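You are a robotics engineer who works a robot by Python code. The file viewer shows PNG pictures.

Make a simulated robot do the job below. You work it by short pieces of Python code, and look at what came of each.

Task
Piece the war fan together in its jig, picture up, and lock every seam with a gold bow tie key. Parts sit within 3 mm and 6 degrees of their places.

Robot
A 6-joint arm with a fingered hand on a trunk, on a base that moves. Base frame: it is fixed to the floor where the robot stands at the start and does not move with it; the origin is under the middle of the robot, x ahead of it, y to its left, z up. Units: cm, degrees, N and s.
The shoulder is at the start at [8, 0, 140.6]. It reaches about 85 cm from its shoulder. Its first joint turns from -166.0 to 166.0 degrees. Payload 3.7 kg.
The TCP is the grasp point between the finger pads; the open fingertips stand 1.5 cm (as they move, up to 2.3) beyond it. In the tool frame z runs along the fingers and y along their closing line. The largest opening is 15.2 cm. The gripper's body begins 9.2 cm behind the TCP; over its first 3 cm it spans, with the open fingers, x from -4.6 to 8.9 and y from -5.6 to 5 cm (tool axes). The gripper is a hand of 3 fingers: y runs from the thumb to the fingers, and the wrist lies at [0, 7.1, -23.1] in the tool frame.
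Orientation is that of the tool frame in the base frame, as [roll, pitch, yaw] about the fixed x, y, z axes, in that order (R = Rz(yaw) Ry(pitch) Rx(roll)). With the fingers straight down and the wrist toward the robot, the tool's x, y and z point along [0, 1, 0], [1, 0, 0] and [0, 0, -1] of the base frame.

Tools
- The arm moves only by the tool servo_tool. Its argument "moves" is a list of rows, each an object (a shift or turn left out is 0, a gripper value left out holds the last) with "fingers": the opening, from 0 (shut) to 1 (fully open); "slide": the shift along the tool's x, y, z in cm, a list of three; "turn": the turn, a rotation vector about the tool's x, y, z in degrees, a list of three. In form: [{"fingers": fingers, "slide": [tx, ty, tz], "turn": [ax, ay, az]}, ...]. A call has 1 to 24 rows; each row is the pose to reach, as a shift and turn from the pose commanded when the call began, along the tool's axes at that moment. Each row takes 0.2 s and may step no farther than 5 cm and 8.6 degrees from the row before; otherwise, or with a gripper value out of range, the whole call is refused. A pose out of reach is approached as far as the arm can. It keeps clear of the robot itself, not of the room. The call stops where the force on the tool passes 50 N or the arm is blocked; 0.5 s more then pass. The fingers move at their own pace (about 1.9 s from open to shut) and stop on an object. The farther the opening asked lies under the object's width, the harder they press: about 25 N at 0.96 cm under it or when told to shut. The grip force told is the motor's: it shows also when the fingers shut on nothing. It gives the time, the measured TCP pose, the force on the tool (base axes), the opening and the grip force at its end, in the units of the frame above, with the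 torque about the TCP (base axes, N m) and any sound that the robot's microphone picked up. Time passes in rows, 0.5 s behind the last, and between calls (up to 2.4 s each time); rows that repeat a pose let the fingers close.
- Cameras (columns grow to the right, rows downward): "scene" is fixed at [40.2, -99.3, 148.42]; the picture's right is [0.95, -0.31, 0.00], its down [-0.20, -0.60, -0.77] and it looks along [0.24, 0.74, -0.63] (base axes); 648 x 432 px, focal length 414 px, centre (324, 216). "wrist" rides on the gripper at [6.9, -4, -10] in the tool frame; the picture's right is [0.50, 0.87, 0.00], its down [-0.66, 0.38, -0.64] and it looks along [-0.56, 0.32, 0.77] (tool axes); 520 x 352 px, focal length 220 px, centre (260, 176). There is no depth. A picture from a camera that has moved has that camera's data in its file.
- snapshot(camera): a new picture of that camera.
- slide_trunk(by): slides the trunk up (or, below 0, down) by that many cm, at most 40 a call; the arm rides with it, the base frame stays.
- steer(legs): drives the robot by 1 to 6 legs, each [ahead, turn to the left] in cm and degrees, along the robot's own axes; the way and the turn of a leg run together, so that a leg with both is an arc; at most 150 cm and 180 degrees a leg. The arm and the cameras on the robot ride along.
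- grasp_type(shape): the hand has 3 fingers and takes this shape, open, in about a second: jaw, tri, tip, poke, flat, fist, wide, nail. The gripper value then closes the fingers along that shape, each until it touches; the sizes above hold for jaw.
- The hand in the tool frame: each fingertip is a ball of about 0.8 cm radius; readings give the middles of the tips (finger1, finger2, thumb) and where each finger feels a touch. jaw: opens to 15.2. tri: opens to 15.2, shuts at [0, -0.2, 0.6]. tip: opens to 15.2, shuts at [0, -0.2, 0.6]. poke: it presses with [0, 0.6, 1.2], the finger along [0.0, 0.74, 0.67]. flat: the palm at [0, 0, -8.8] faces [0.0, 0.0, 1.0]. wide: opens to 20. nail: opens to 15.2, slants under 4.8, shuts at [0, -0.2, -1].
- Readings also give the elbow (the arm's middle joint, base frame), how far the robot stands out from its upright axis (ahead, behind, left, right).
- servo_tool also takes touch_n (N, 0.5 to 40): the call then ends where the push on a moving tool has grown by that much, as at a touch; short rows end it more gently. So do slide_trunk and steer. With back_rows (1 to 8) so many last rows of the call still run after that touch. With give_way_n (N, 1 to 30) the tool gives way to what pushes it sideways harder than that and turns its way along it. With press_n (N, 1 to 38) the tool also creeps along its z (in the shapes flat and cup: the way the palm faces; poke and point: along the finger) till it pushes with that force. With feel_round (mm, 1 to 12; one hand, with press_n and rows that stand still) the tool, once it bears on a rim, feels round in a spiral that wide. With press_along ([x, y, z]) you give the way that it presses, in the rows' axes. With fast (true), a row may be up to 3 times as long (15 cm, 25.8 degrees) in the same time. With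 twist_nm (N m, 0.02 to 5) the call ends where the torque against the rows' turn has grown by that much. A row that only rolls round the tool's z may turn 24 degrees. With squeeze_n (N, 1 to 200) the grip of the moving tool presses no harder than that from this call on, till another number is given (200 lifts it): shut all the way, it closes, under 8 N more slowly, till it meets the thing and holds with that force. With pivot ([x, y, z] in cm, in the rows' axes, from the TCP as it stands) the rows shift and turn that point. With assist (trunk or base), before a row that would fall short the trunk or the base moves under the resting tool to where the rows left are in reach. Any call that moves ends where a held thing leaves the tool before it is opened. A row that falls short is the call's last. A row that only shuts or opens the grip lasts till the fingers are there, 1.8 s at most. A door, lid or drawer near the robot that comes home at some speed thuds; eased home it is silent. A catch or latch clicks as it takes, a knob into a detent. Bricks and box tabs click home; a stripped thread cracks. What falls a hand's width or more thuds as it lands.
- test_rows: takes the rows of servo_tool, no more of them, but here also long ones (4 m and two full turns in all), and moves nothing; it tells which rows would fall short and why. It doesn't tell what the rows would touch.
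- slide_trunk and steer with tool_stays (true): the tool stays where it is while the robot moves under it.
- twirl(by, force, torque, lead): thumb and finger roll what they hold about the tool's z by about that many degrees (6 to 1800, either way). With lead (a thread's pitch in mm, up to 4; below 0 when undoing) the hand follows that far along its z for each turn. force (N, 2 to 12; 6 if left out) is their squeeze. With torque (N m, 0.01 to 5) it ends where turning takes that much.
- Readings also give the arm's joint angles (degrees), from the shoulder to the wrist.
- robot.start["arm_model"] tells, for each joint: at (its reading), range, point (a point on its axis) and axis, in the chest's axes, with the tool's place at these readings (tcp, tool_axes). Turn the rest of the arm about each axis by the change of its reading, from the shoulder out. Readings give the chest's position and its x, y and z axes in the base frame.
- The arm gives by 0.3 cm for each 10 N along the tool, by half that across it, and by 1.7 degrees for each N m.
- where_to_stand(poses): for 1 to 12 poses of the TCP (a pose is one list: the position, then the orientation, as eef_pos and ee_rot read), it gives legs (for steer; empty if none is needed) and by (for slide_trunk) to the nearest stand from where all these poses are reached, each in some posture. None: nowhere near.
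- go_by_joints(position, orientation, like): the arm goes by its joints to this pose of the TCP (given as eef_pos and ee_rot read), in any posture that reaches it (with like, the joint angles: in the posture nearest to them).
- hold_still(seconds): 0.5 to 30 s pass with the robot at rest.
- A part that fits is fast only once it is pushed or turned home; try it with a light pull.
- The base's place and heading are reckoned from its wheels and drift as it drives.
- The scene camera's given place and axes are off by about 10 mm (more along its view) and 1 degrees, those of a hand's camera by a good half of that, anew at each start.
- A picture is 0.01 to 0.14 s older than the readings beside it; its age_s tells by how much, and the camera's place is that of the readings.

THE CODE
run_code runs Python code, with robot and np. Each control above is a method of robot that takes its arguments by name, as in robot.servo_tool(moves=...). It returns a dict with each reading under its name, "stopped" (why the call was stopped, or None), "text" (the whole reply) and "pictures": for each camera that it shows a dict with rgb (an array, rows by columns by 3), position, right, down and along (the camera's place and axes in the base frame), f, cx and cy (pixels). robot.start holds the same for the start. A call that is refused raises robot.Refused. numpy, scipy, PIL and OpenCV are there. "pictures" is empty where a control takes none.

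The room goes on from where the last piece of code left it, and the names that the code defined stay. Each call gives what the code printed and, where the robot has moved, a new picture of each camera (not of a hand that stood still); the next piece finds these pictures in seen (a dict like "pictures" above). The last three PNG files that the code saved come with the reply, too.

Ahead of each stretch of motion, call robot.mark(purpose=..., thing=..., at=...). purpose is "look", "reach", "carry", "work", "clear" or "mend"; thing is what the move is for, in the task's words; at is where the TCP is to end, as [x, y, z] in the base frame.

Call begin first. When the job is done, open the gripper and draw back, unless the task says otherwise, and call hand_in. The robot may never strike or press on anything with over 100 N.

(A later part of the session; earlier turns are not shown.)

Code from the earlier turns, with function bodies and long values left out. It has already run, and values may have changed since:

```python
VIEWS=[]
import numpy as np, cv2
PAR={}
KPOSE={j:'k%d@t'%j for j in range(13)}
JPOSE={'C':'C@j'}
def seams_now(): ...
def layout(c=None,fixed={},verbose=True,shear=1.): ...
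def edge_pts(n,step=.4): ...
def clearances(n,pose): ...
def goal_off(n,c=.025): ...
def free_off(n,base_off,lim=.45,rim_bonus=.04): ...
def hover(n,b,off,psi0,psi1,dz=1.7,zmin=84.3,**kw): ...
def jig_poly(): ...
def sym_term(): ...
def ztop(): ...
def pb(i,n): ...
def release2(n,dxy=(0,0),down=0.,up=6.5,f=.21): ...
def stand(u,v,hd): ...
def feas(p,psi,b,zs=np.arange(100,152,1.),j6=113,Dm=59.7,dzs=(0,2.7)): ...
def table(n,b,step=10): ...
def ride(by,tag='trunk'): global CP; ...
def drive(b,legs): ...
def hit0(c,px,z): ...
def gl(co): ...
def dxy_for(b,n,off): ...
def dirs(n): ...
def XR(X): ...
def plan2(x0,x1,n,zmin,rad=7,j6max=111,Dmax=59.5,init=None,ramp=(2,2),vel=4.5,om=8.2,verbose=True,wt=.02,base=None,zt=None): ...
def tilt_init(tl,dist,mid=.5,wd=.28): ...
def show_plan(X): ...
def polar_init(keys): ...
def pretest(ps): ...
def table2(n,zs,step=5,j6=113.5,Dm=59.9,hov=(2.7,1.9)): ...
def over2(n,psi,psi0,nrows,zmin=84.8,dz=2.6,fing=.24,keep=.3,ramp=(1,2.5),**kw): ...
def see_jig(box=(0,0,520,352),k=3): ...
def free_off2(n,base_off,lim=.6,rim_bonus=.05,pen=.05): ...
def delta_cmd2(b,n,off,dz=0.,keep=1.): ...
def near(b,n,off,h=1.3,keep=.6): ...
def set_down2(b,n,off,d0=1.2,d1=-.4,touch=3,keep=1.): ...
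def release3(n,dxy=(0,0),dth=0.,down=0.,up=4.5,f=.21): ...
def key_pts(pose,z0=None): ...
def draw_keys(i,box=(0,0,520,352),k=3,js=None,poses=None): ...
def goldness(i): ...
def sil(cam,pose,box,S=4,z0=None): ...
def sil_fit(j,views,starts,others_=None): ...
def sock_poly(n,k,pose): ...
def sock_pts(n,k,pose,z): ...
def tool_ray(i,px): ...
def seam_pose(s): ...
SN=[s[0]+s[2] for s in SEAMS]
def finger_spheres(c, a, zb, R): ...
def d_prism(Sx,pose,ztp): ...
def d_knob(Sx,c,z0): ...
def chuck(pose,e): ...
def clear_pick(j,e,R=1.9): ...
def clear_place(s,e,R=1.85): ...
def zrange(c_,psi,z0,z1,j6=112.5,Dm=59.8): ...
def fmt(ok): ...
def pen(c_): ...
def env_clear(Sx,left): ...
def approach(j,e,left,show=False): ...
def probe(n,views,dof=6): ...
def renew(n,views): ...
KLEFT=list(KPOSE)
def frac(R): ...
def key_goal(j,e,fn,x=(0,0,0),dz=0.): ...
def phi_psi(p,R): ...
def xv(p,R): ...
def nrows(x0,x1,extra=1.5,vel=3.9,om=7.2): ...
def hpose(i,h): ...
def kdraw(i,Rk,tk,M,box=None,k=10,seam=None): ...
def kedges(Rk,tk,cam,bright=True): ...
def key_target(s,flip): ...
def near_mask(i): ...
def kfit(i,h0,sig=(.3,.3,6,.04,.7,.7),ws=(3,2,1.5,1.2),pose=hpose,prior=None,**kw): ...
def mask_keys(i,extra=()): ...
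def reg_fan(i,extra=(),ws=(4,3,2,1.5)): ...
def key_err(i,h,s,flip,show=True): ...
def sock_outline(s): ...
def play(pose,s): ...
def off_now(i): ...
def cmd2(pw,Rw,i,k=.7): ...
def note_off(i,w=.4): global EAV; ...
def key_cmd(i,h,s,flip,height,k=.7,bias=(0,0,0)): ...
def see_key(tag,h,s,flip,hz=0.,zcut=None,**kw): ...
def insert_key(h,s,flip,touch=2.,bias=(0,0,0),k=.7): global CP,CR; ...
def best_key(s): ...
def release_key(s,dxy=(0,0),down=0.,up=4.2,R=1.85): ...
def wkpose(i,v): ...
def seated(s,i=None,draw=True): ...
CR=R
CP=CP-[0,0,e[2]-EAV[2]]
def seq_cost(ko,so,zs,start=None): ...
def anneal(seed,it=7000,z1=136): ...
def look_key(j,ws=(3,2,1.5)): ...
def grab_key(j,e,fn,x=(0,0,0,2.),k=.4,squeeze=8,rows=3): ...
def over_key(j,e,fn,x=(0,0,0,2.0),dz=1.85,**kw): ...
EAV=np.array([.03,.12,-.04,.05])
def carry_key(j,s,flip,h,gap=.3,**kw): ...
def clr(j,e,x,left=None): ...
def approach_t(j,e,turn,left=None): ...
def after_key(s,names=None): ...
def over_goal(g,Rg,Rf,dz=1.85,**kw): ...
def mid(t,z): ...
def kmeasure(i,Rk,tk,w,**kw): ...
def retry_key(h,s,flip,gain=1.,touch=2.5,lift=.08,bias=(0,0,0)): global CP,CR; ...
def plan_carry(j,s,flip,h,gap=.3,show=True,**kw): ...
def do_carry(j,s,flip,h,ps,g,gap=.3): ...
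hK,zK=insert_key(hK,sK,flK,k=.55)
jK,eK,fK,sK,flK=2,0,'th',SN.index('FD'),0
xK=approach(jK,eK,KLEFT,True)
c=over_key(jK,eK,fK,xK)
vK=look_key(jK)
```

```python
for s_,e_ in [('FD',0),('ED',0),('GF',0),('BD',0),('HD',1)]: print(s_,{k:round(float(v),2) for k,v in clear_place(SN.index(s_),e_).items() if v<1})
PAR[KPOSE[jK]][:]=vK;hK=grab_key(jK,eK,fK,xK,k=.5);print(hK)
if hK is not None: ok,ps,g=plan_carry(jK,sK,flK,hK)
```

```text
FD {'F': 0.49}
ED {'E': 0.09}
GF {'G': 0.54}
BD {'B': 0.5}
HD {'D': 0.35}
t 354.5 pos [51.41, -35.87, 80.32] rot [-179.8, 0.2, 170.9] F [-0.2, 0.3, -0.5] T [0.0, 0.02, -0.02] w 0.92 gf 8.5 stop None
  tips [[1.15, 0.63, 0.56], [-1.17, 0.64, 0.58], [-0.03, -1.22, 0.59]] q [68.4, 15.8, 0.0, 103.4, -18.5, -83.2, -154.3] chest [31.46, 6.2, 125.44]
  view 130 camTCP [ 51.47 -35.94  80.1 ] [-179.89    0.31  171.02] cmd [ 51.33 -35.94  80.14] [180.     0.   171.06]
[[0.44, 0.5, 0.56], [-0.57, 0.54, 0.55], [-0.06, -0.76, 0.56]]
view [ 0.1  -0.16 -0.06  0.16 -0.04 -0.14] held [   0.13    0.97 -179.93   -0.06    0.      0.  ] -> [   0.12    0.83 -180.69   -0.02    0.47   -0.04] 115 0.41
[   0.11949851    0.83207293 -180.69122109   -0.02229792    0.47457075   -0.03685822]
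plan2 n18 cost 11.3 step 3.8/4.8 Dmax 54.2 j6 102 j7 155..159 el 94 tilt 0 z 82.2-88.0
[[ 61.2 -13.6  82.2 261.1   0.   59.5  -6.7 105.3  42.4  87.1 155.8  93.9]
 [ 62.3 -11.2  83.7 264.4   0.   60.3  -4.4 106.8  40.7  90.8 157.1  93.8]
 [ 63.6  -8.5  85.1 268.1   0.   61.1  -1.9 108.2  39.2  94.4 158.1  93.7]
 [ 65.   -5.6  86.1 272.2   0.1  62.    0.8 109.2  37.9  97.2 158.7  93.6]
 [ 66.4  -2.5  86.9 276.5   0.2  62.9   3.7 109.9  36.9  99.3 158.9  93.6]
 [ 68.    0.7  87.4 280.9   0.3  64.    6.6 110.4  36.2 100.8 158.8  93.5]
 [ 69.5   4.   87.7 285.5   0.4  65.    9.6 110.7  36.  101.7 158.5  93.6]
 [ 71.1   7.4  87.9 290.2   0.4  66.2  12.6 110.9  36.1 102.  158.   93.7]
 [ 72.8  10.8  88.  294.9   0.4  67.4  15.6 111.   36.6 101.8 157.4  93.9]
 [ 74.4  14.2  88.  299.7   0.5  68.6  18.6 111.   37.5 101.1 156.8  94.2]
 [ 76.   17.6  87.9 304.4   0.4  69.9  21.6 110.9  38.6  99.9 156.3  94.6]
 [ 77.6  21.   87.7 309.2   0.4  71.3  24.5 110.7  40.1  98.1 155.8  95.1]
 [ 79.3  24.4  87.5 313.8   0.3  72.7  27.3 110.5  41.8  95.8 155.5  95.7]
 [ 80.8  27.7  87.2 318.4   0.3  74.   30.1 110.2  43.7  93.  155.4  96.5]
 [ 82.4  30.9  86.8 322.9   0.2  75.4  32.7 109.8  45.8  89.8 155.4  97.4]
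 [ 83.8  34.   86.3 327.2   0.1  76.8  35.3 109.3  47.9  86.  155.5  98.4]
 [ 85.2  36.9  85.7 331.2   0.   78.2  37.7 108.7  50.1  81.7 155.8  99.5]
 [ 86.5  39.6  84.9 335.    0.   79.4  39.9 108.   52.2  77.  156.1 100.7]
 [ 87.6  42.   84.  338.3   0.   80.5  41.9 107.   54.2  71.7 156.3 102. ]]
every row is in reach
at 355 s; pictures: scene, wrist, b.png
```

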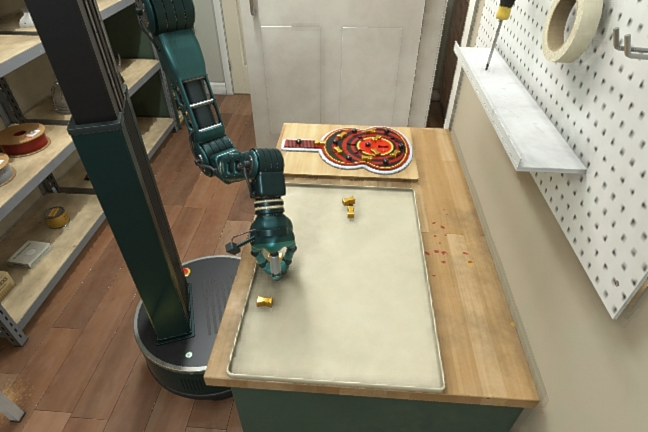

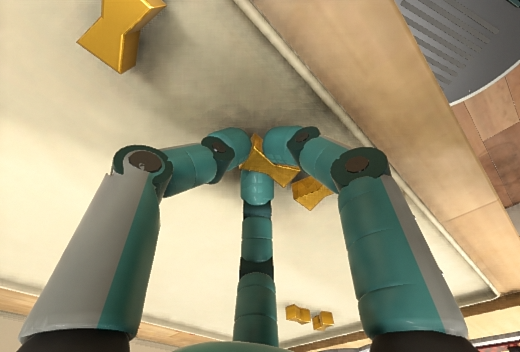

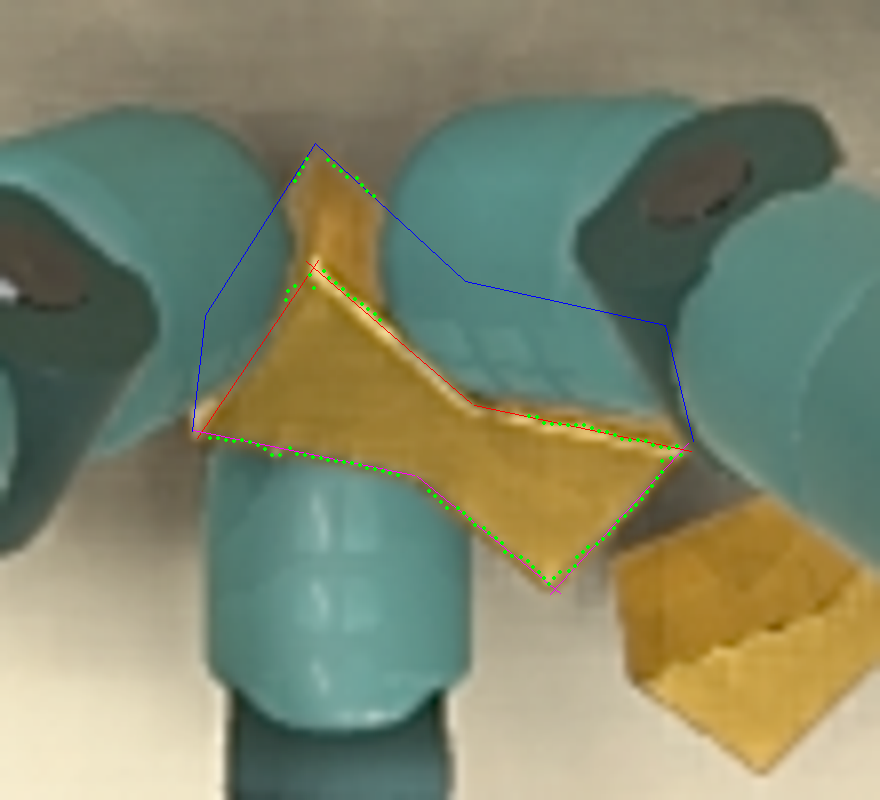

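```python
i=len(VIEWS)-1;hK,M,rms,sd=kfit(i,np.array([-.02,.95,-180.5,.25,0,0]),sig=(.1,.1,6,.06,.3,.3),ws=(3,2,1.5,1.2));print(hK.round(2),len(M),rms,kfit.dil);kdraw(i,*hpose(i,hK),M,k=8).save('b.png')
ok,ps,g=plan_carry(jK,sK,flK,hK,show=False)
if ok: hK,zK=do_carry(jK,sK,flK,hK,ps,g)
```

```text
[   0.01    0.91 -180.49    0.15    0.23   -0.07] 93 0.43244516400398997 [0.13294373 0.18802939]
plan2 n18 cost 11.2 step 3.8/4.7 Dmax 54.2 j6 102 j7 155..159 el 94 tilt 0 z 82.2-87.7
every row is in reach
t 359.3 pos [97.0, 4.97, 82.72] rot [179.8, 0.0, -112.0] F [0.3, 0.9, -0.4] T [0.01, 0.02, 0.0] w 0.93 gf 7.7 stop None
  tips [[1.15, 0.63, 0.56], [-1.17, 0.7, 0.59], [-0.03, -1.22, 0.59]] q [-3.0, 40.9, 0.0, 65.0, -16.0, -69.3, -155.6] chest [31.49, 6.22, 125.45]
[[0.47, 0.48, 0.6], [-0.63, 0.45, 0.6], [0.0, -0.75, 0.6]]
view 131 [-0.03 -0.04  0.1   0.03  0.11  0.09] J104/0.81 C98/0.14 H92/0.32 E161/0.32 G168/0.27 F168/0.39 A105/0.25 B149/0.18 D55/0.25
  held [  -0.02    0.88 -181.12    0.2     1.29    0.49] 86 0.24 [0.13 0.1 ]
  key bottom: along 0.10 across 0.07 turn -0.6 height 0.10 tilt [-0.9  0.8] play -0.03
  e [-0.06  0.1  -0.02 -0.02]
at 359 s; pictures: scene, wrist, b.png, a.png
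```

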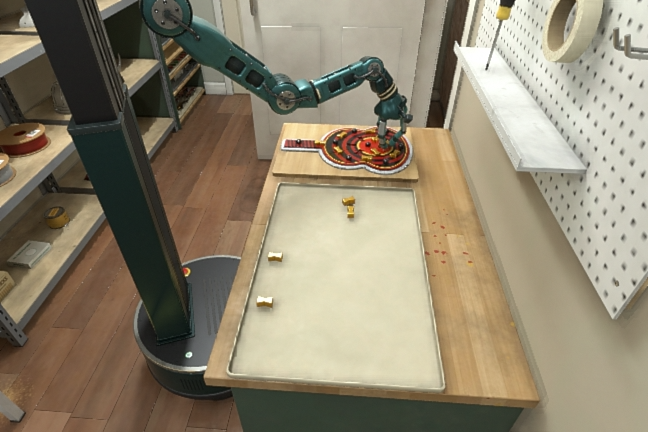

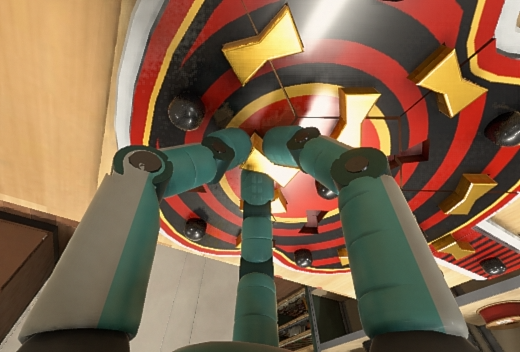

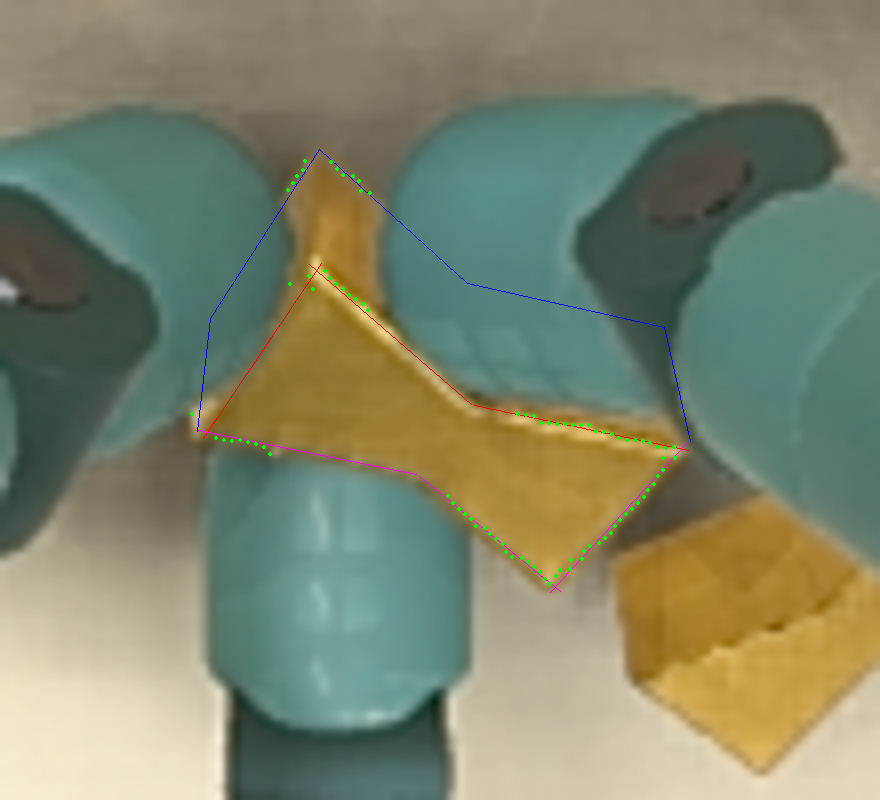

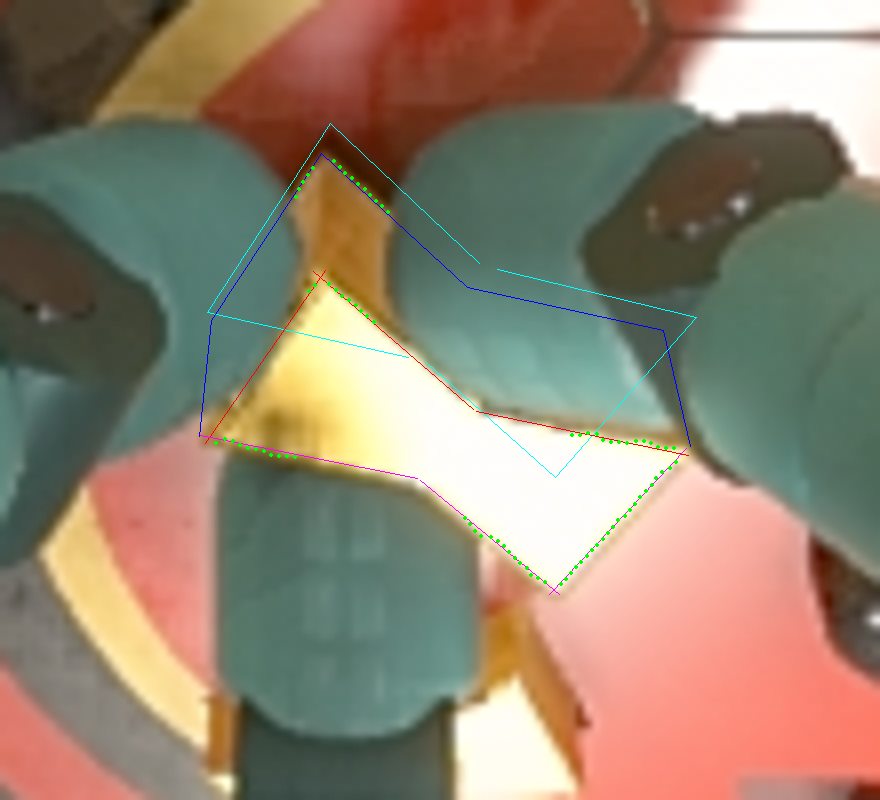

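```python
hK,zK=insert_key(hK,sK,flK,k=.55)
```

```text
STOPPED stopped in row 6: the force on the tool changed by as much as was asked; the commanded pose now lies on the row's line, as far along as the tool got
view 132 [ 0.02  0.02 -0.09 -0.   -0.06  0.09] J103/0.77 C99/0.10 H85/0.39 E165/0.37 G165/0.28 F155/0.41 A106/0.17 B131/0.23 D56/0.28
  held [  -0.02    0.89 -180.88    0.2     1.53    0.26] 72 0.28 [0.14 0.08]
  key bottom: along -0.04 across 0.06 turn 0.1 height -0.21 tilt [-1.3  0.7] play -0.01
t 361.2 pos [96.91, 4.93, 82.22] rot [179.9, 0.1, -111.5] F [0.5, 0.1, 0.4] T [0.0, 0.0, -0.01] w 0.93 gf 7.6 stop stopped in row 6: the force on the tool changed by as much as was asked; the commanded pose now lies on the row's line, as far along as the tool got
  tips [[1.15, 0.63, 0.56], [-1.17, 0.7, 0.59], [-0.03, -1.22, 0.59]] q [-3.0, 40.5, 0.0, 65.1, -15.7, -68.8, -155.9] chest [31.45, 6.21, 125.44]
[[0.56, 0.44, 0.73], [-0.55, 0.47, 0.71], [0.01, -0.7, 0.64]]
at 361 s; pictures: scene, wrist, a.png
```

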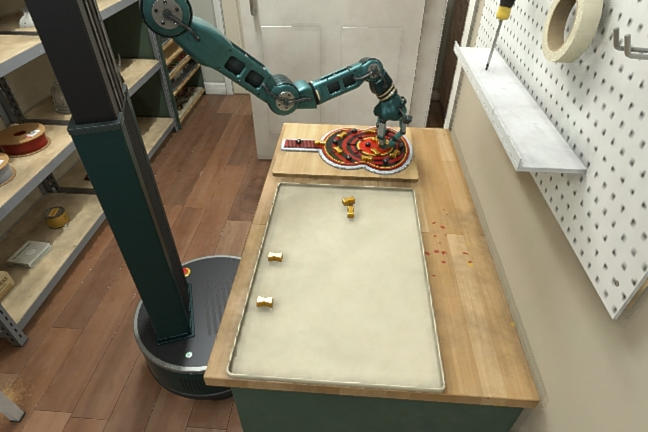

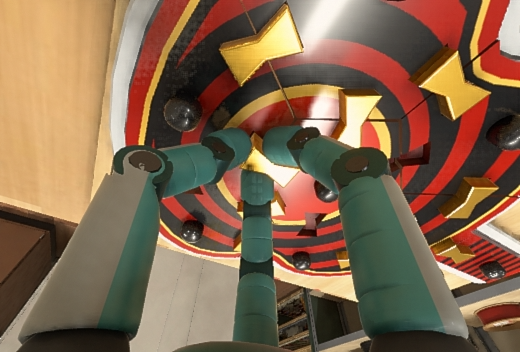

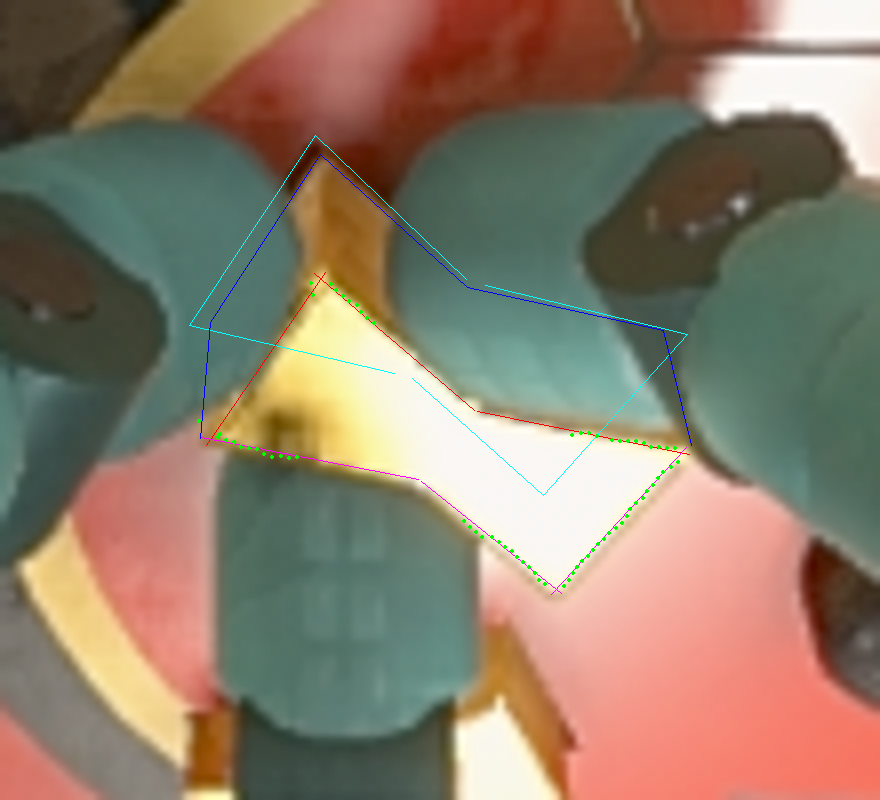

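```python
c=release_key(sK);after_key(sK,'FDGA')
for s in ('FA','AB','AD','BH','HC'): seated(SN.index(s),draw=False)
```

```text
t 363.6 pos [96.98, 5.09, 86.59] rot [180.0, 0.1, -111.5] F [0.5, -0.8, -0.6] T [-0.02, -0.03, -0.03] w 2.05 gf 0.2 stop None
  tips [[1.58, 0.88, 0.61], [-1.72, 0.97, 0.6], [0.02, -1.78, 0.61]] q [-3.0, 42.2, 0.0, 70.9, -15.1, -76.0, -158.0] chest [31.46, 6.23, 125.44]
  view 133 camTCP [97.06  5.1  86.67] [ 179.94    0.16 -111.49] cmd [96.95  5.11 86.55] [-180.      0.   -111.32]
view 133 [-0.04 -0.02 -0.12 -0.02 -0.    0.01] J194/0.49 C119/0.14 H83/0.52 E180/0.33 G137/0.24 F264/0.28 A81/0.25 B288/0.28 D77/0.25
  FD key off [-0.05 -0.02  2.85] top over fan 0.82 +-0.08 tilt [-0.1  3.6] 70 0.44
F [ 0.  -0.  -0.1] +- [0.01 0.02 0.1 ] ['133/F:n264,0.25']
D [ 0.01 -0.01 -0.12] +- [0.01 0.01 0.22] ['133/D:n76,0.23']
G [ 0.01  0.01 -0.23] +- [0.03 0.04 0.49] ['133/G:n138,0.25']
A [ 0.   -0.    0.12] +- [0.01 0.01 0.14] ['133/A:n81,0.16']
[-0.04  0.08 -0.11  0.08] [0, 3, 10, 11] ['AD', 'GD', 'HE', 'BH', 'HC', 'EG', 'FA', 'AB', 'FD']
  FA key off [ 0.04  0.06 -0.39] top over fan 0.59 +-0.08 tilt [-0.5 -0.4] 138 0.25
  AB key off [-0.01  0.02  0.94] top over fan 0.82 +-0.06 tilt [-0.2 -3.1] 150 0.26
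  AD key off [ 0.1  -0.03 -0.86] top over fan 0.79 +-0.10 tilt [-1.   0.6] 133 0.37
  BH key off [-0.   -0.    1.27] top over fan 0.84 +-0.03 tilt [-1.   0.1] 101 0.17
  HC key off [-0.01 -0.06  1.  ] top over fan 0.84 +-0.04 tilt [1.7 1.5] 48 0.28
at 364 s; pictures: scene, wrist, a.png
```

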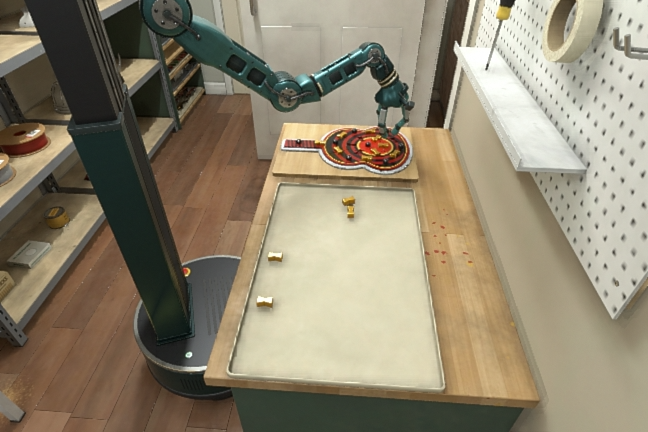

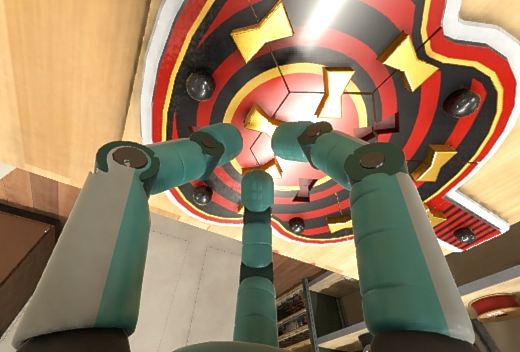

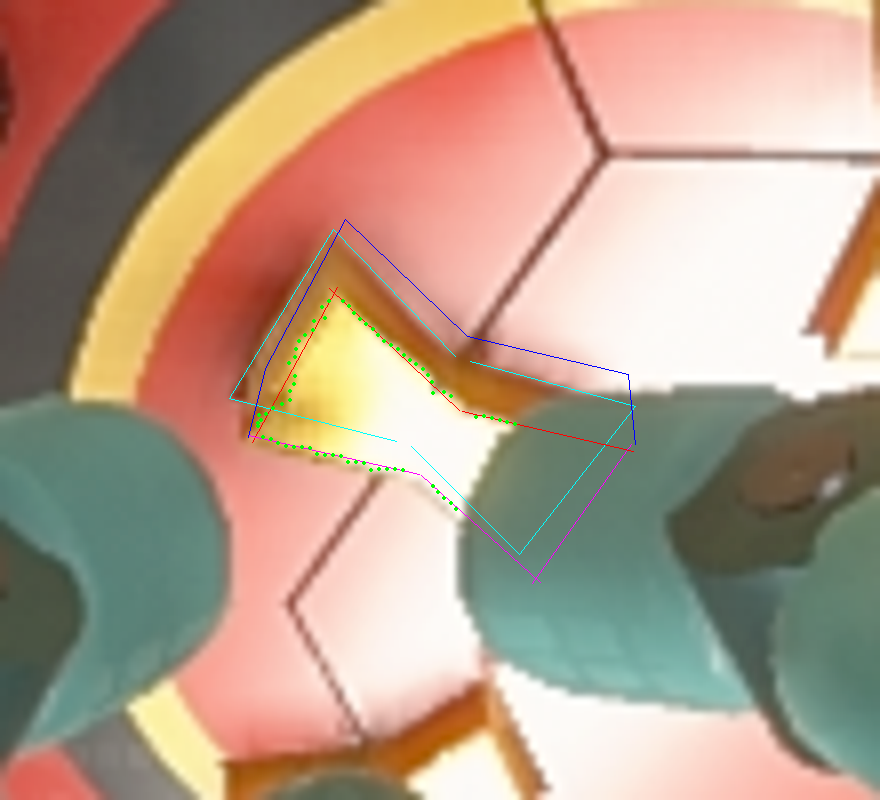

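```python
for n in 'BHE': probe(n,[131,133],3)
seams_now()
for s in ('ED','GF','BD','HD'): print(s,best_key(SN.index(s)))
jK,eK,fK,sK,flK=3,0,'f2',SN.index('ED'),0
xK=approach(jK,eK,KLEFT,True)
g,Rg=key_goal(jK,eK,fK,xK,1.85);p,R=cmd2(g,Rg,len(VIEWS)-1,0.);x0,x1=xv(CP,CR),xv(p,R)
ps,X=plan2(x0,x1,nrows(x0,x1),84.9,ramp=(1.2,2.6),j6max=112.3,Dmax=59.7,rad=4);show_plan(X)
```

```text
B [ 0.   -0.    0.07] +- [0.   0.   0.06] ['131/B:n146,0.16', '133/B:n288,0.27']
H [ 0.01 -0.02 -0.06] +- [0.02 0.03 0.29] ['131/H:n92,0.28', '133/H:n82,0.47']
E [ 0.02 -0.    0.41] +- [0.02 0.01 0.23] ['131/E:n160,0.25', '133/E:n180,0.22']
seams (gap,shear,angle): HC[0.07 0.   0.71] HE[0.1  0.   0.26] EG[ 0.1  -0.   -0.34] GF[ 0.   -0.01  0.15] FA[ 0.07 -0.01  0.82] AB[ 0.15 -0.04 -0.81] BH[ 0.2   0.   -0.19] HD[ 0.05 -0.04  0.11] BD[ 0.17 -0.14  0.13] AD[ 0.18 -0.04 -1.08] FD[ 0.15 -0.03 -0.19] GD[0.1  0.1  0.21] ED[0.02 0.06 0.09]
off place: C[-0.04  0.01  0.53] H[-0.03  0.04 -0.22] E[0.   0.05 0.07] G[0.02 0.04 0.01] F[0.01 0.12 0.12] A[0.1  0.06 0.96] B[ 0.01 -0.07  0.01] D[-0.07  0.08  0.11]
ED (array([-0.0005017 ,  0.01491264,  1.6168192 ]), np.float64(0.04029470095773645))
GF (array([ 0.00015372,  0.02823418, -0.27687256]), np.float64(0.03436462937398066))
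BD (array([ 0.00409192, -0.0007847 ,  0.59451699]), np.float64(0.02238543069528031))
HD (array([-0.00029057, -0.00339551, -0.94427383]), np.float64(0.05734095585647865))
key 3 end 0 shift [ 0. -0.] turn 0.0 R 2.08 {3: 0.48}
plan2 n19 cost 12.7 step 3.4/6.8 Dmax 53.3 j6 112 j7 117..158 el 94 tilt 0 z 82.1-86.6
[[ 87.6  41.8  86.6 338.7   0.   80.5  41.7 109.6  53.3  76.1 158.2 102.5]
 [ 86.5  39.8  86.5 333.6   0.   79.5  40.3 109.6  51.9  79.7 155.3 101.2]
 [ 85.3  37.5  86.5 327.8   0.   78.4  38.6 109.5  50.3  83.5 152.3 100.1]
 [ 84.   35.   86.4 321.7   0.   77.2  36.9 109.5  48.7  87.3 149.4  99. ]
 [ 82.7  32.3  86.4 315.3   0.   76.1  35.  109.4  47.1  90.9 146.8  98. ]
 [ 81.2  29.6  86.4 308.7   0.   75.   33.  109.4  45.6  94.4 144.3  97.1]
 [ 79.8  26.7  86.3 302.    0.   74.   30.8 109.4  44.1  97.7 142.2  96.3]
 [ 78.2  23.8  86.3 295.2   0.   73.   28.6 109.4  42.8 100.6 140.3  95.7]
 [ 76.7  20.9  86.3 288.4   0.   72.1  26.2 109.4  41.6 103.3 138.7  95.1]
 [ 75.2  17.9  86.3 281.7   0.   71.2  23.7 109.4  40.5 105.6 137.3  94.7]
 [ 73.6  14.9  86.3 274.9   0.   70.4  21.2 109.4  39.6 107.6 136.1  94.4]
 [ 72.1  12.   86.3 268.1   0.   69.6  18.6 109.3  39.  109.2 134.9  94.1]
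 [ 70.5   9.   86.2 261.3   0.   68.9  15.9 109.3  38.6 110.5 133.7  93.9]
 [ 69.    6.1  86.1 254.6   0.   68.2  13.1 109.1  38.5 111.4 132.3  93.8]
 [ 67.6   3.3  85.9 247.9   0.   67.5  10.3 108.9  38.7 112.  130.8  93.8]
 [ 66.1   0.5  85.5 241.3   0.   66.9   7.5 108.6  39.1 112.2 128.9  93.9]
 [ 64.7  -2.2  85.  234.8   0.   66.3   4.7 108.1  39.9 112.  126.5  93.9]
 [ 63.4  -4.7  84.2 228.7   0.   65.7   2.  107.3  40.9 111.4 123.7  94. ]
 [ 62.2  -7.   83.2 223.    0.   65.2  -0.5 106.3  42.2 110.3 120.4  94.2]
 [ 61.2  -9.   82.1 217.9   0.   64.7  -2.9 105.2  43.6 109.1 117.   94.3]]
at 364 s; pictures: none, as the robot has not moved
```

```python
c=over_key(jK,eK,fK,xK);vK=look_key(jK);print(off_now(c['i']))
```

```text
plan2 n19 cost 12.7 step 3.4/6.8 Dmax 53.3 j6 112 j7 117..158 el 94 tilt 0 z 82.1-86.6
every row is in reach
t 367.8 pos [52.92, -31.9, 82.16] rot [179.8, 0.0, 127.9] F [1.3, -0.1, -0.6] T [-0.01, -0.04, -0.03] w 2.58 gf 0.1 stop None
  tips [[1.84, 1.1, 0.58], [-1.78, 1.1, 0.62], [0.0, -2.11, 0.55]] q [59.2, 19.2, 0.0, 102.6, -42.0, -109.0, -117.2] chest [31.45, 6.18, 125.44]
  view 134 camTCP [ 53.21 -31.86  82.05] [179.77   0.04 127.87] cmd [ 53.08 -31.73  82.1 ] [180.     0.   127.87]
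view [-0.11 -0.11  0.09 -0.01  0.02 -0.04] ['134/K:n140,0.13', '134/J:n9,0.29'] 
 key 3 sil [ 0.04  0.3  -0.41] edges [-0.11  0.02  0.38] 68 0.28
[-0.02428785  0.23788557 -0.04934146  0.03454542]
at 368 s; pictures: scene, wrist, b.png
```

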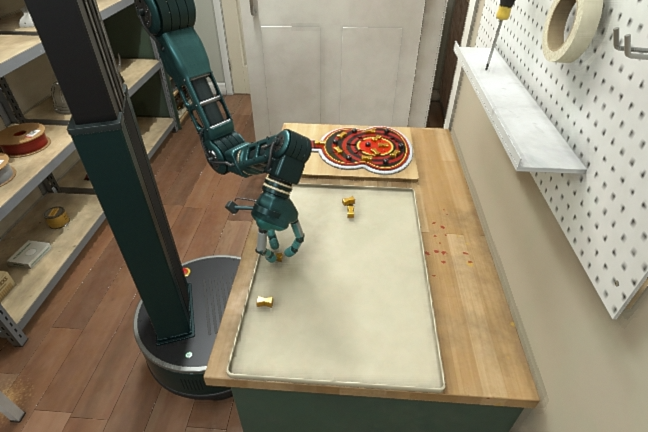

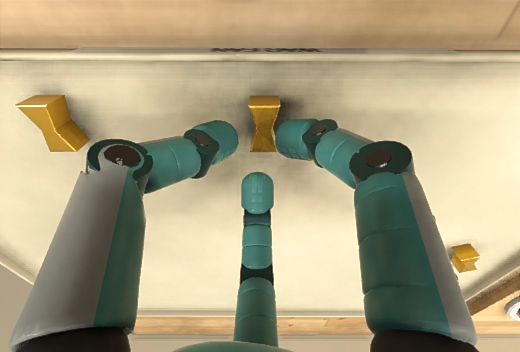

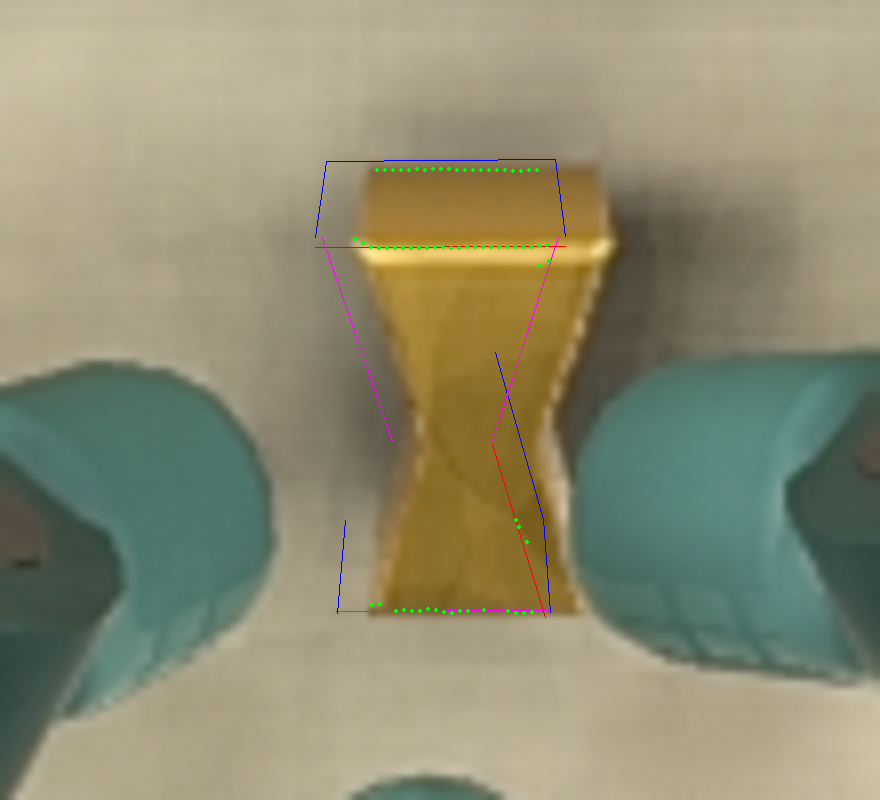

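```python
PAR[KPOSE[jK]][:]=PAR[KPOSE[jK]]+[.04,.3,-.4];vK=look_key(jK);print(off_now(len(VIEWS)-1))
```

```text
view [-0.11 -0.11  0.09 -0.01  0.02 -0.04] ['134/K:n140,0.13', '134/J:n9,0.30'] 
 key 3 sil [ 0.03  0.01 -0.05] edges [0.07 0.01 0.7 ] 145 0.52
[-0.02419626  0.23777341 -0.04972719  0.03436916]
at 368 s; pictures: b.png
```

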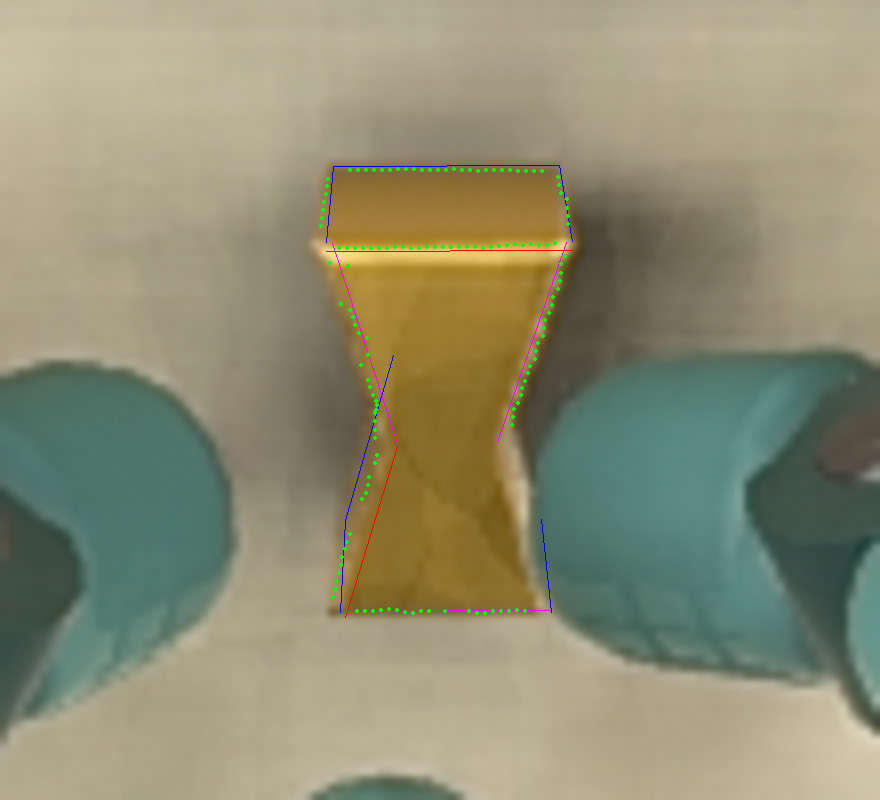

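```python
PAR[KPOSE[jK]][:]=vK-[.02,.02,0];EAV[2]=-.15;hK=grab_key(jK,eK,fK,xK,k=.4);print(hK)
if hK is not None: ok,ps,g=plan_carry(jK,sK,flK,hK)
```

```text
t 370.5 pos [53.06, -31.49, 80.24] rot [179.9, 0.1, 128.0] F [0.5, 0.2, 0.1] T [0.03, -0.01, -0.02] w 1.03 gf 5.3 stop None
  tips [[1.15, 0.71, 0.54], [-1.1, 0.5, 0.64], [0.01, -1.31, 0.63]] q [58.6, 17.6, 0.0, 100.9, -41.6, -106.7, -114.5] chest [31.46, 6.2, 125.44]
  view 135 camTCP [ 53.26 -31.54  80.41] [179.87   0.07 128.05] cmd [ 53.17 -31.38  80.24] [180.     0.   128.14]
[[0.73, 0.21, 0.61], [-0.61, 0.35, 0.54], [0.12, -0.66, 0.65]]
view [ 0.02  0.03 -0.08 -0.05  0.04 -0.1 ] held [  0.8   -0.52 -59.92   0.22   0.     0.  ] -> [  0.81  -0.44 -59.29   0.26  -0.1   -1.23] 124 0.34
[  0.80520909  -0.44371836 -59.28702006   0.26330519  -0.09967546  -1.23402258]
plan2 n18 cost 13.6 step 3.7/6.9 Dmax 50.1 j6 112 j7 118..144 el 93 tilt 2 z 82.3-87.3
[[ 61.1  -8.6  82.3 218.1   0.   64.6  -2.5 105.4  43.2 109.8 117.5  94.3]
 [ 62.   -6.6  83.8 223.8   0.5  64.7   0.  106.8  41.3 111.  121.7  94. ]
 [ 63.   -4.3  85.1 230.1   1.   64.8   2.8 108.1  39.5 112.  125.8  93.8]
 [ 64.   -1.7  86.  236.7   1.6  64.9   5.8 108.9  38.  112.3 129.   93.6]
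 [ 65.1   1.1  86.5 243.6   2.   65.    8.8 109.4  36.8 112.3 131.5  93.3]
 [ 66.2   4.2  86.9 250.5   2.3  65.2  12.  109.7  35.9 112.3 133.5  93.2]
 [ 67.3   7.4  87.1 257.4   2.4  65.5  15.1 109.9  35.4 112.3 135.   93.1]
 [ 68.4  10.8  87.2 264.3   2.3  65.7  18.3 110.   35.2 112.1 136.2  93.1]
 [ 69.5  14.3  87.3 271.2   2.1  66.1  21.4 110.1  35.5 111.7 137.1  93.2]
 [ 70.6  17.8  87.3 278.    1.9  66.5  24.5 110.1  36.  110.9 137.7  93.4]
 [ 71.7  21.4  87.2 284.8   1.6  67.   27.5 110.   36.9 109.8 138.2  93.6]
 [ 72.8  24.9  87.1 291.5   1.4  67.5  30.4 109.9  38.1 108.1 138.7  94. ]
 [ 73.8  28.5  86.9 298.1   1.1  68.1  33.3 109.8  39.4 106.  139.2  94.4]
 [ 74.9  31.9  86.6 304.5   0.8  68.7  36.  109.6  41.  103.4 139.7  95. ]
 [ 75.9  35.3  86.3 310.6   0.6  69.4  38.7 109.3  42.8 100.3 140.4  95.6]
 [ 76.9  38.6  86.  316.6   0.4  70.1  41.2 109.   44.6  96.8 141.2  96.4]
 [ 77.8  41.6  85.5 322.2   0.2  70.9  43.6 108.6  46.5  93.  142.1  97.2]
 [ 78.6  44.5  85.  327.3   0.1  71.6  45.7 108.   48.3  88.8 143.   98. ]
 [ 79.3  47.   84.3 331.9   0.   72.3  47.7 107.4  50.1  84.5 143.9  98.9]]
every row is in reach
at 371 s; pictures: scene, wrist, b.png
```

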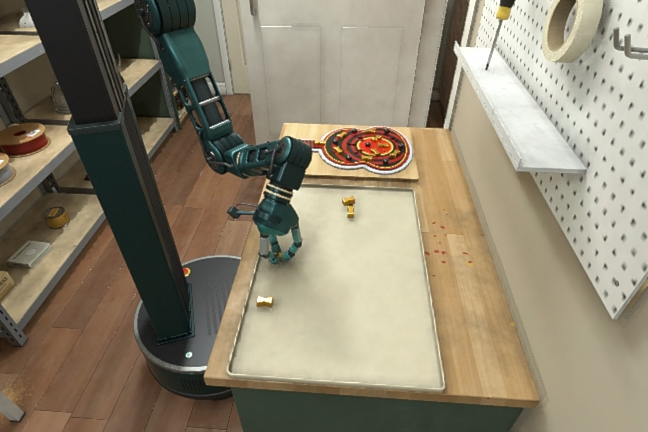

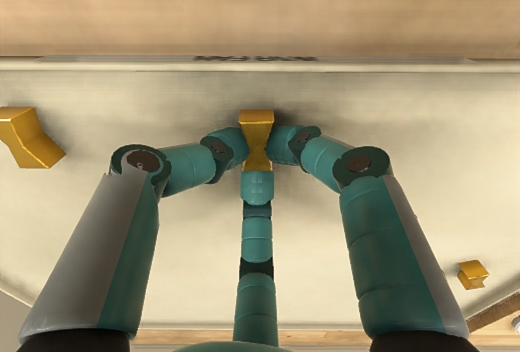

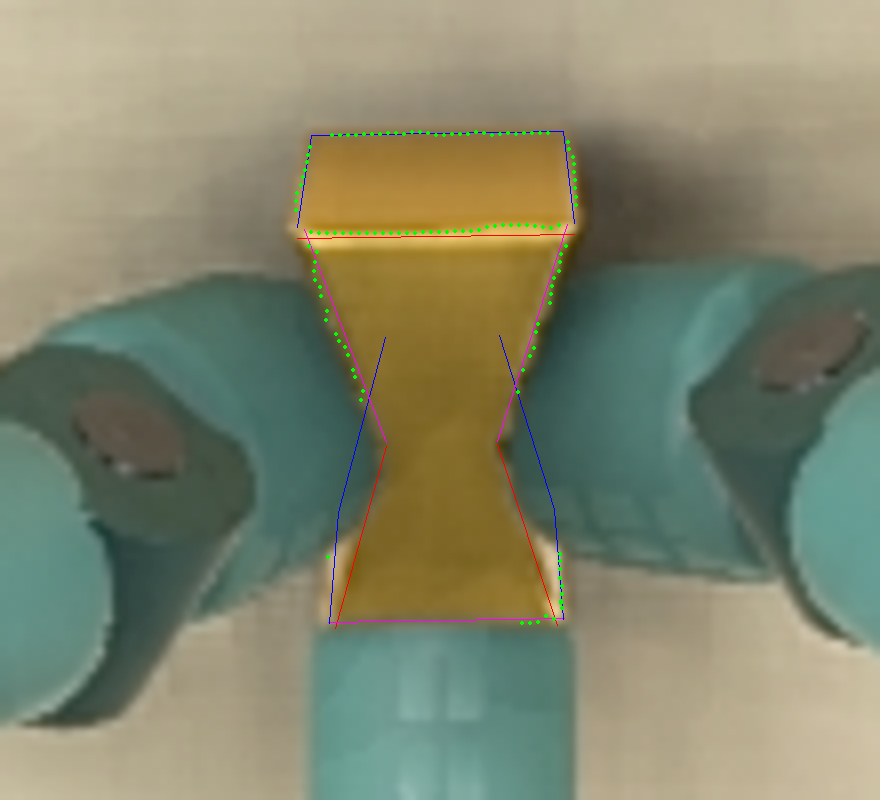

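```python
hK,zK=do_carry(jK,sK,flK,hK,ps,g)
i=len(VIEWS)-1
for n in 'EDH': probe(n,[i],3)
```

```text
t 375.4 pos [91.14, 12.9, 82.78] rot [180.0, 0.1, -118.3] F [0.6, 0.2, -0.5] T [-0.02, -0.02, -0.04] w 1.02 gf 5.7 stop None
  tips [[1.06, 0.65, 0.57], [-1.1, 0.5, 0.64], [0.01, -1.31, 0.63]] q [-13.8, 32.5, 0.0, 81.2, -25.0, -82.0, -142.7] chest [31.49, 6.23, 125.44]
[[0.63, 0.14, 0.6], [-0.63, 0.29, 0.65], [0.1, -0.82, 0.67]]
view 136 [-0.11 -0.03  0.07 -0.03 -0.04  0.1 ] J153/0.31 C72/0.20 H176/0.32 E154/0.28 G241/0.20 F107/0.14 B25/0.71 D147/0.43
  held [  0.84  -0.49 -61.     0.26   0.08  -2.03] 101 0.44 [ 0.17 -0.3 ]
  key bottom: along 0.02 across 0.01 turn -1.8 height 0.11 tilt [-1.1 -2. ] play -0.03
  e [0.02 0.07 0.04 0.16]
E [0.01 0.   0.13] +- [0.02 0.01 0.16] ['136/E:n153,0.25']
D [-0.01 -0.02 -0.18] +- [0.01 0.01 0.11] ['136/D:n155,0.26']
H [ 0.01 -0.02 -0.12] +- [0.01 0.01 0.12] ['136/H:n177,0.14']
at 375 s; pictures: scene, wrist, a.png
```

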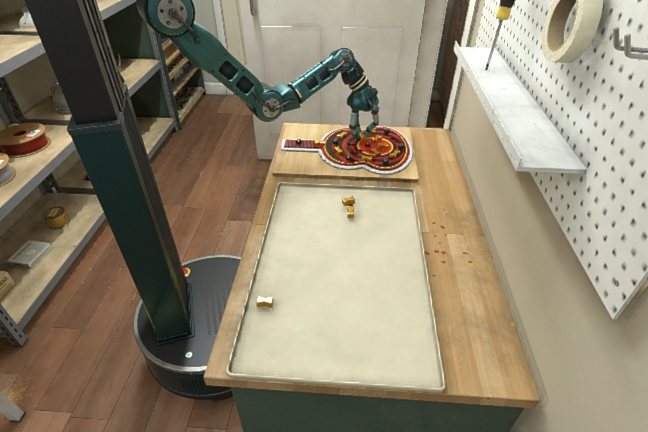

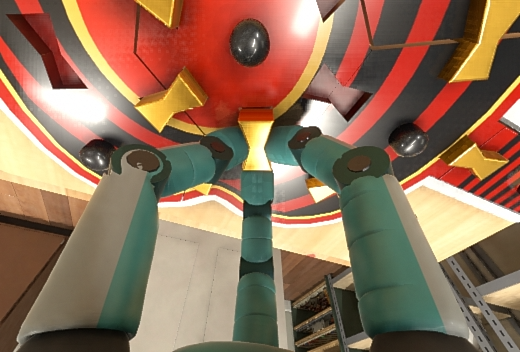

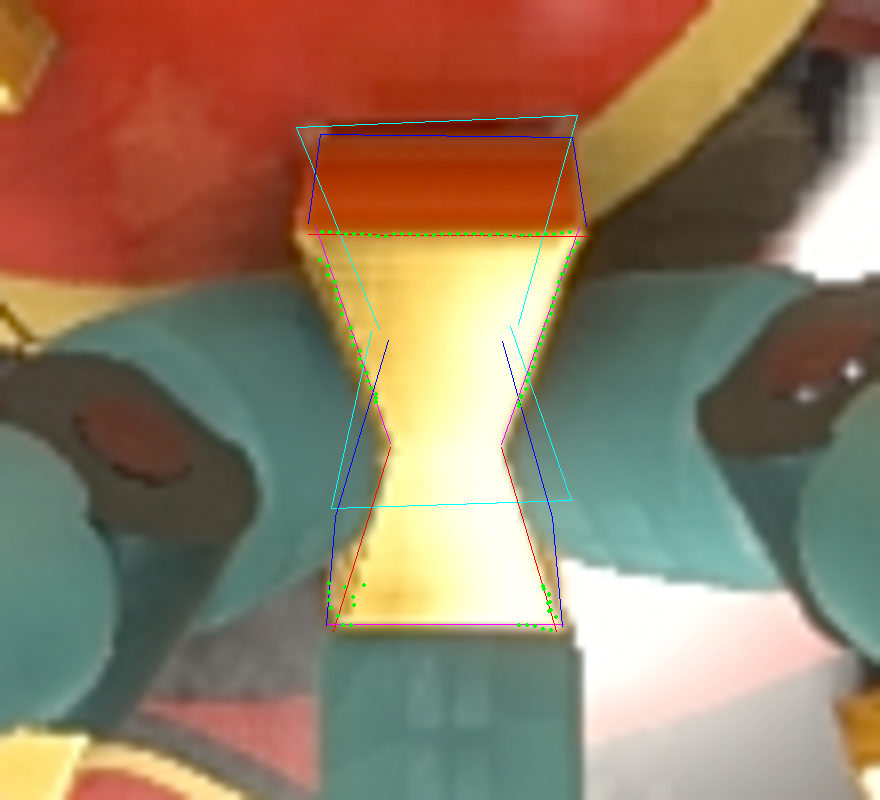

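```python
hK=np.array([.83,-.475,-59.8,.27,0,-1.3]);key_err(len(VIEWS)-1,hK,sK,flK);hK,zK=insert_key(hK,sK,flK,k=.6)
```

```text
key bottom: along 0.02 across 0.03 turn -0.6 height 0.10 tilt [-0.6 -1.4] play -0.01
STOPPED stopped in row 7: the force on the tool changed by as much as was asked; the commanded pose now lies on the row's line, as far along as the tool got
view 137 [-0.09  0.13 -0.05  0.03 -0.14  0.04] J150/0.35 C65/0.19 H171/0.30 E158/0.51 G245/0.20 F100/0.18 B28/1.05 D115/1.12
  held [  0.83  -0.49 -60.53   0.28   0.08  -1.82] 95 0.55 [ 0.17 -0.89]
  key bottom: along -0.04 across -0.14 turn -0.8 height -0.28 tilt [-1.  -1.8] play -0.09
t 377.2 pos [91.43, 12.83, 82.4] rot [179.9, 0.1, -117.8] F [-0.5, -0.6, -0.7] T [0.01, 0.02, 0.03] w 1.01 gf 6.7 stop stopped in row 7: the force on the tool changed by as much as was asked; the commanded pose now lies on the row's line, as far along as the tool got
  tips [[1.06, 0.65, 0.57], [-1.1, 0.5, 0.64], [0.01, -1.31, 0.63]] q [-13.7, 32.5, 0.0, 80.2, -24.7, -81.0, -142.9] chest [31.44, 6.22, 125.44]
[[0.73, 0.2, 0.6], [-0.57, 0.26, 0.55], [0.23, -0.81, 0.66]]
at 377 s; pictures: scene, wrist, a.png
```

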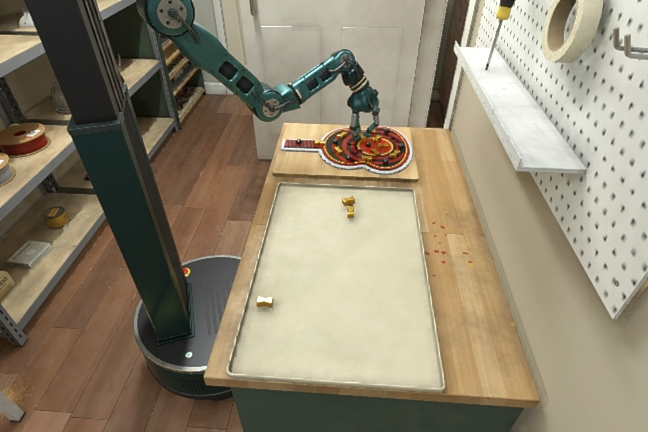

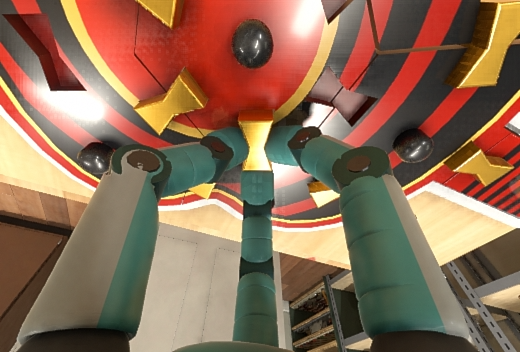

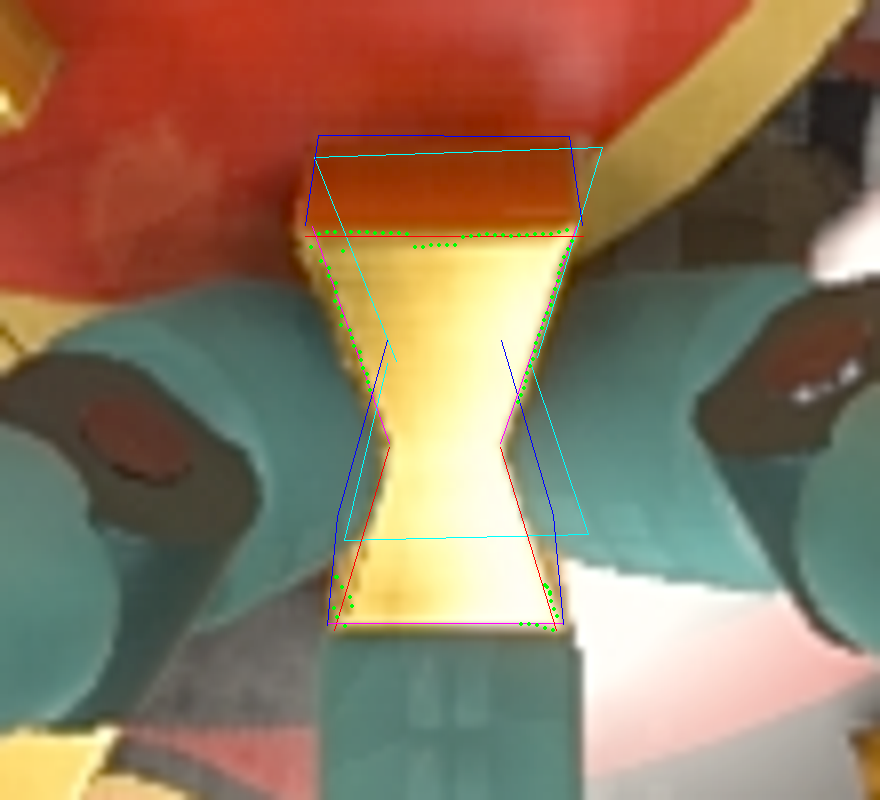

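```python
i=len(VIEWS)-1
dD=probe('D',[i],3);dE=probe('E',[i],3);probe('G',[i],3);probe('H',[i],3)
oD,oE=PAR[JPOSE['D']].copy(),PAR[JPOSE['E']].copy()
PAR[JPOSE['D']][:]=oD+dD;PAR[JPOSE['E']][:]=oE+dE;seams_now()
for s in ('ED','GF','BD','HD'): print(s,best_key(SN.index(s)))
key_err(i,hK,sK,flK)
PAR[JPOSE['D']][:]=oD;PAR[JPOSE['E']][:]=oE;print(dD,dE)
```

```text
D [ 0.04 -0.09 -0.48] +- [0.   0.01 0.09] ['137/D:n158,0.27']
E [ 0.04 -0.03  0.5 ] +- [0.02 0.01 0.16] ['137/E:n158,0.24']
G [ 0.01  0.   -0.03] +- [0.01 0.01 0.12] ['137/G:n244,0.19']
H [-0.   -0.01 -0.1 ] +- [0.01 0.01 0.12] ['137/H:n172,0.15']
seams (gap,shear,angle): HC[0.07 0.   0.71] HE[0.1  0.09 0.77] EG[ 0.06  0.03 -0.85] GF[ 0.   -0.01  0.15] FA[ 0.07 -0.01  0.82] AB[ 0.15 -0.04 -0.81] BH[ 0.2   0.   -0.19] HD[ 0.12 -0.02 -0.38] BD[ 0.16 -0.09 -0.35] AD[ 0.09 -0.05 -1.56] FD[ 0.08 -0.14 -0.67] GD[ 0.11 -0.04 -0.27] ED[ 0.07  0.07 -0.89]
off place: C[-0.04  0.01  0.53] H[-0.03  0.04 -0.22] E[0.05 0.03 0.58] G[0.02 0.04 0.01] F[0.01 0.12 0.12] A[0.1  0.06 0.96] B[ 0.01 -0.07  0.01] D[ 0.    0.01 -0.38]
ED (array([-0.00768524, -0.00665485,  0.8235434 ]), np.float64(0.05550280805481652))
GF (array([ 0.00015372,  0.02823418, -0.27687256]), np.float64(0.03436462937398066))
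BD (array([-0.000601  , -0.00200154,  0.19150071]), np.float64(0.04169019186395149))
HD (array([-0.00416584, -0.00079971, -0.04028354]), np.float64(0.0683341485691921))
  key bottom: along 0.02 across -0.07 turn -0.8 height -0.28 tilt [-1.  -1.8] play -0.02
[ 0.03521523 -0.08956633 -0.48318699] [ 0.03673458 -0.03308587  0.50470708]
at 377 s; pictures: none, as the robot has not moved
```

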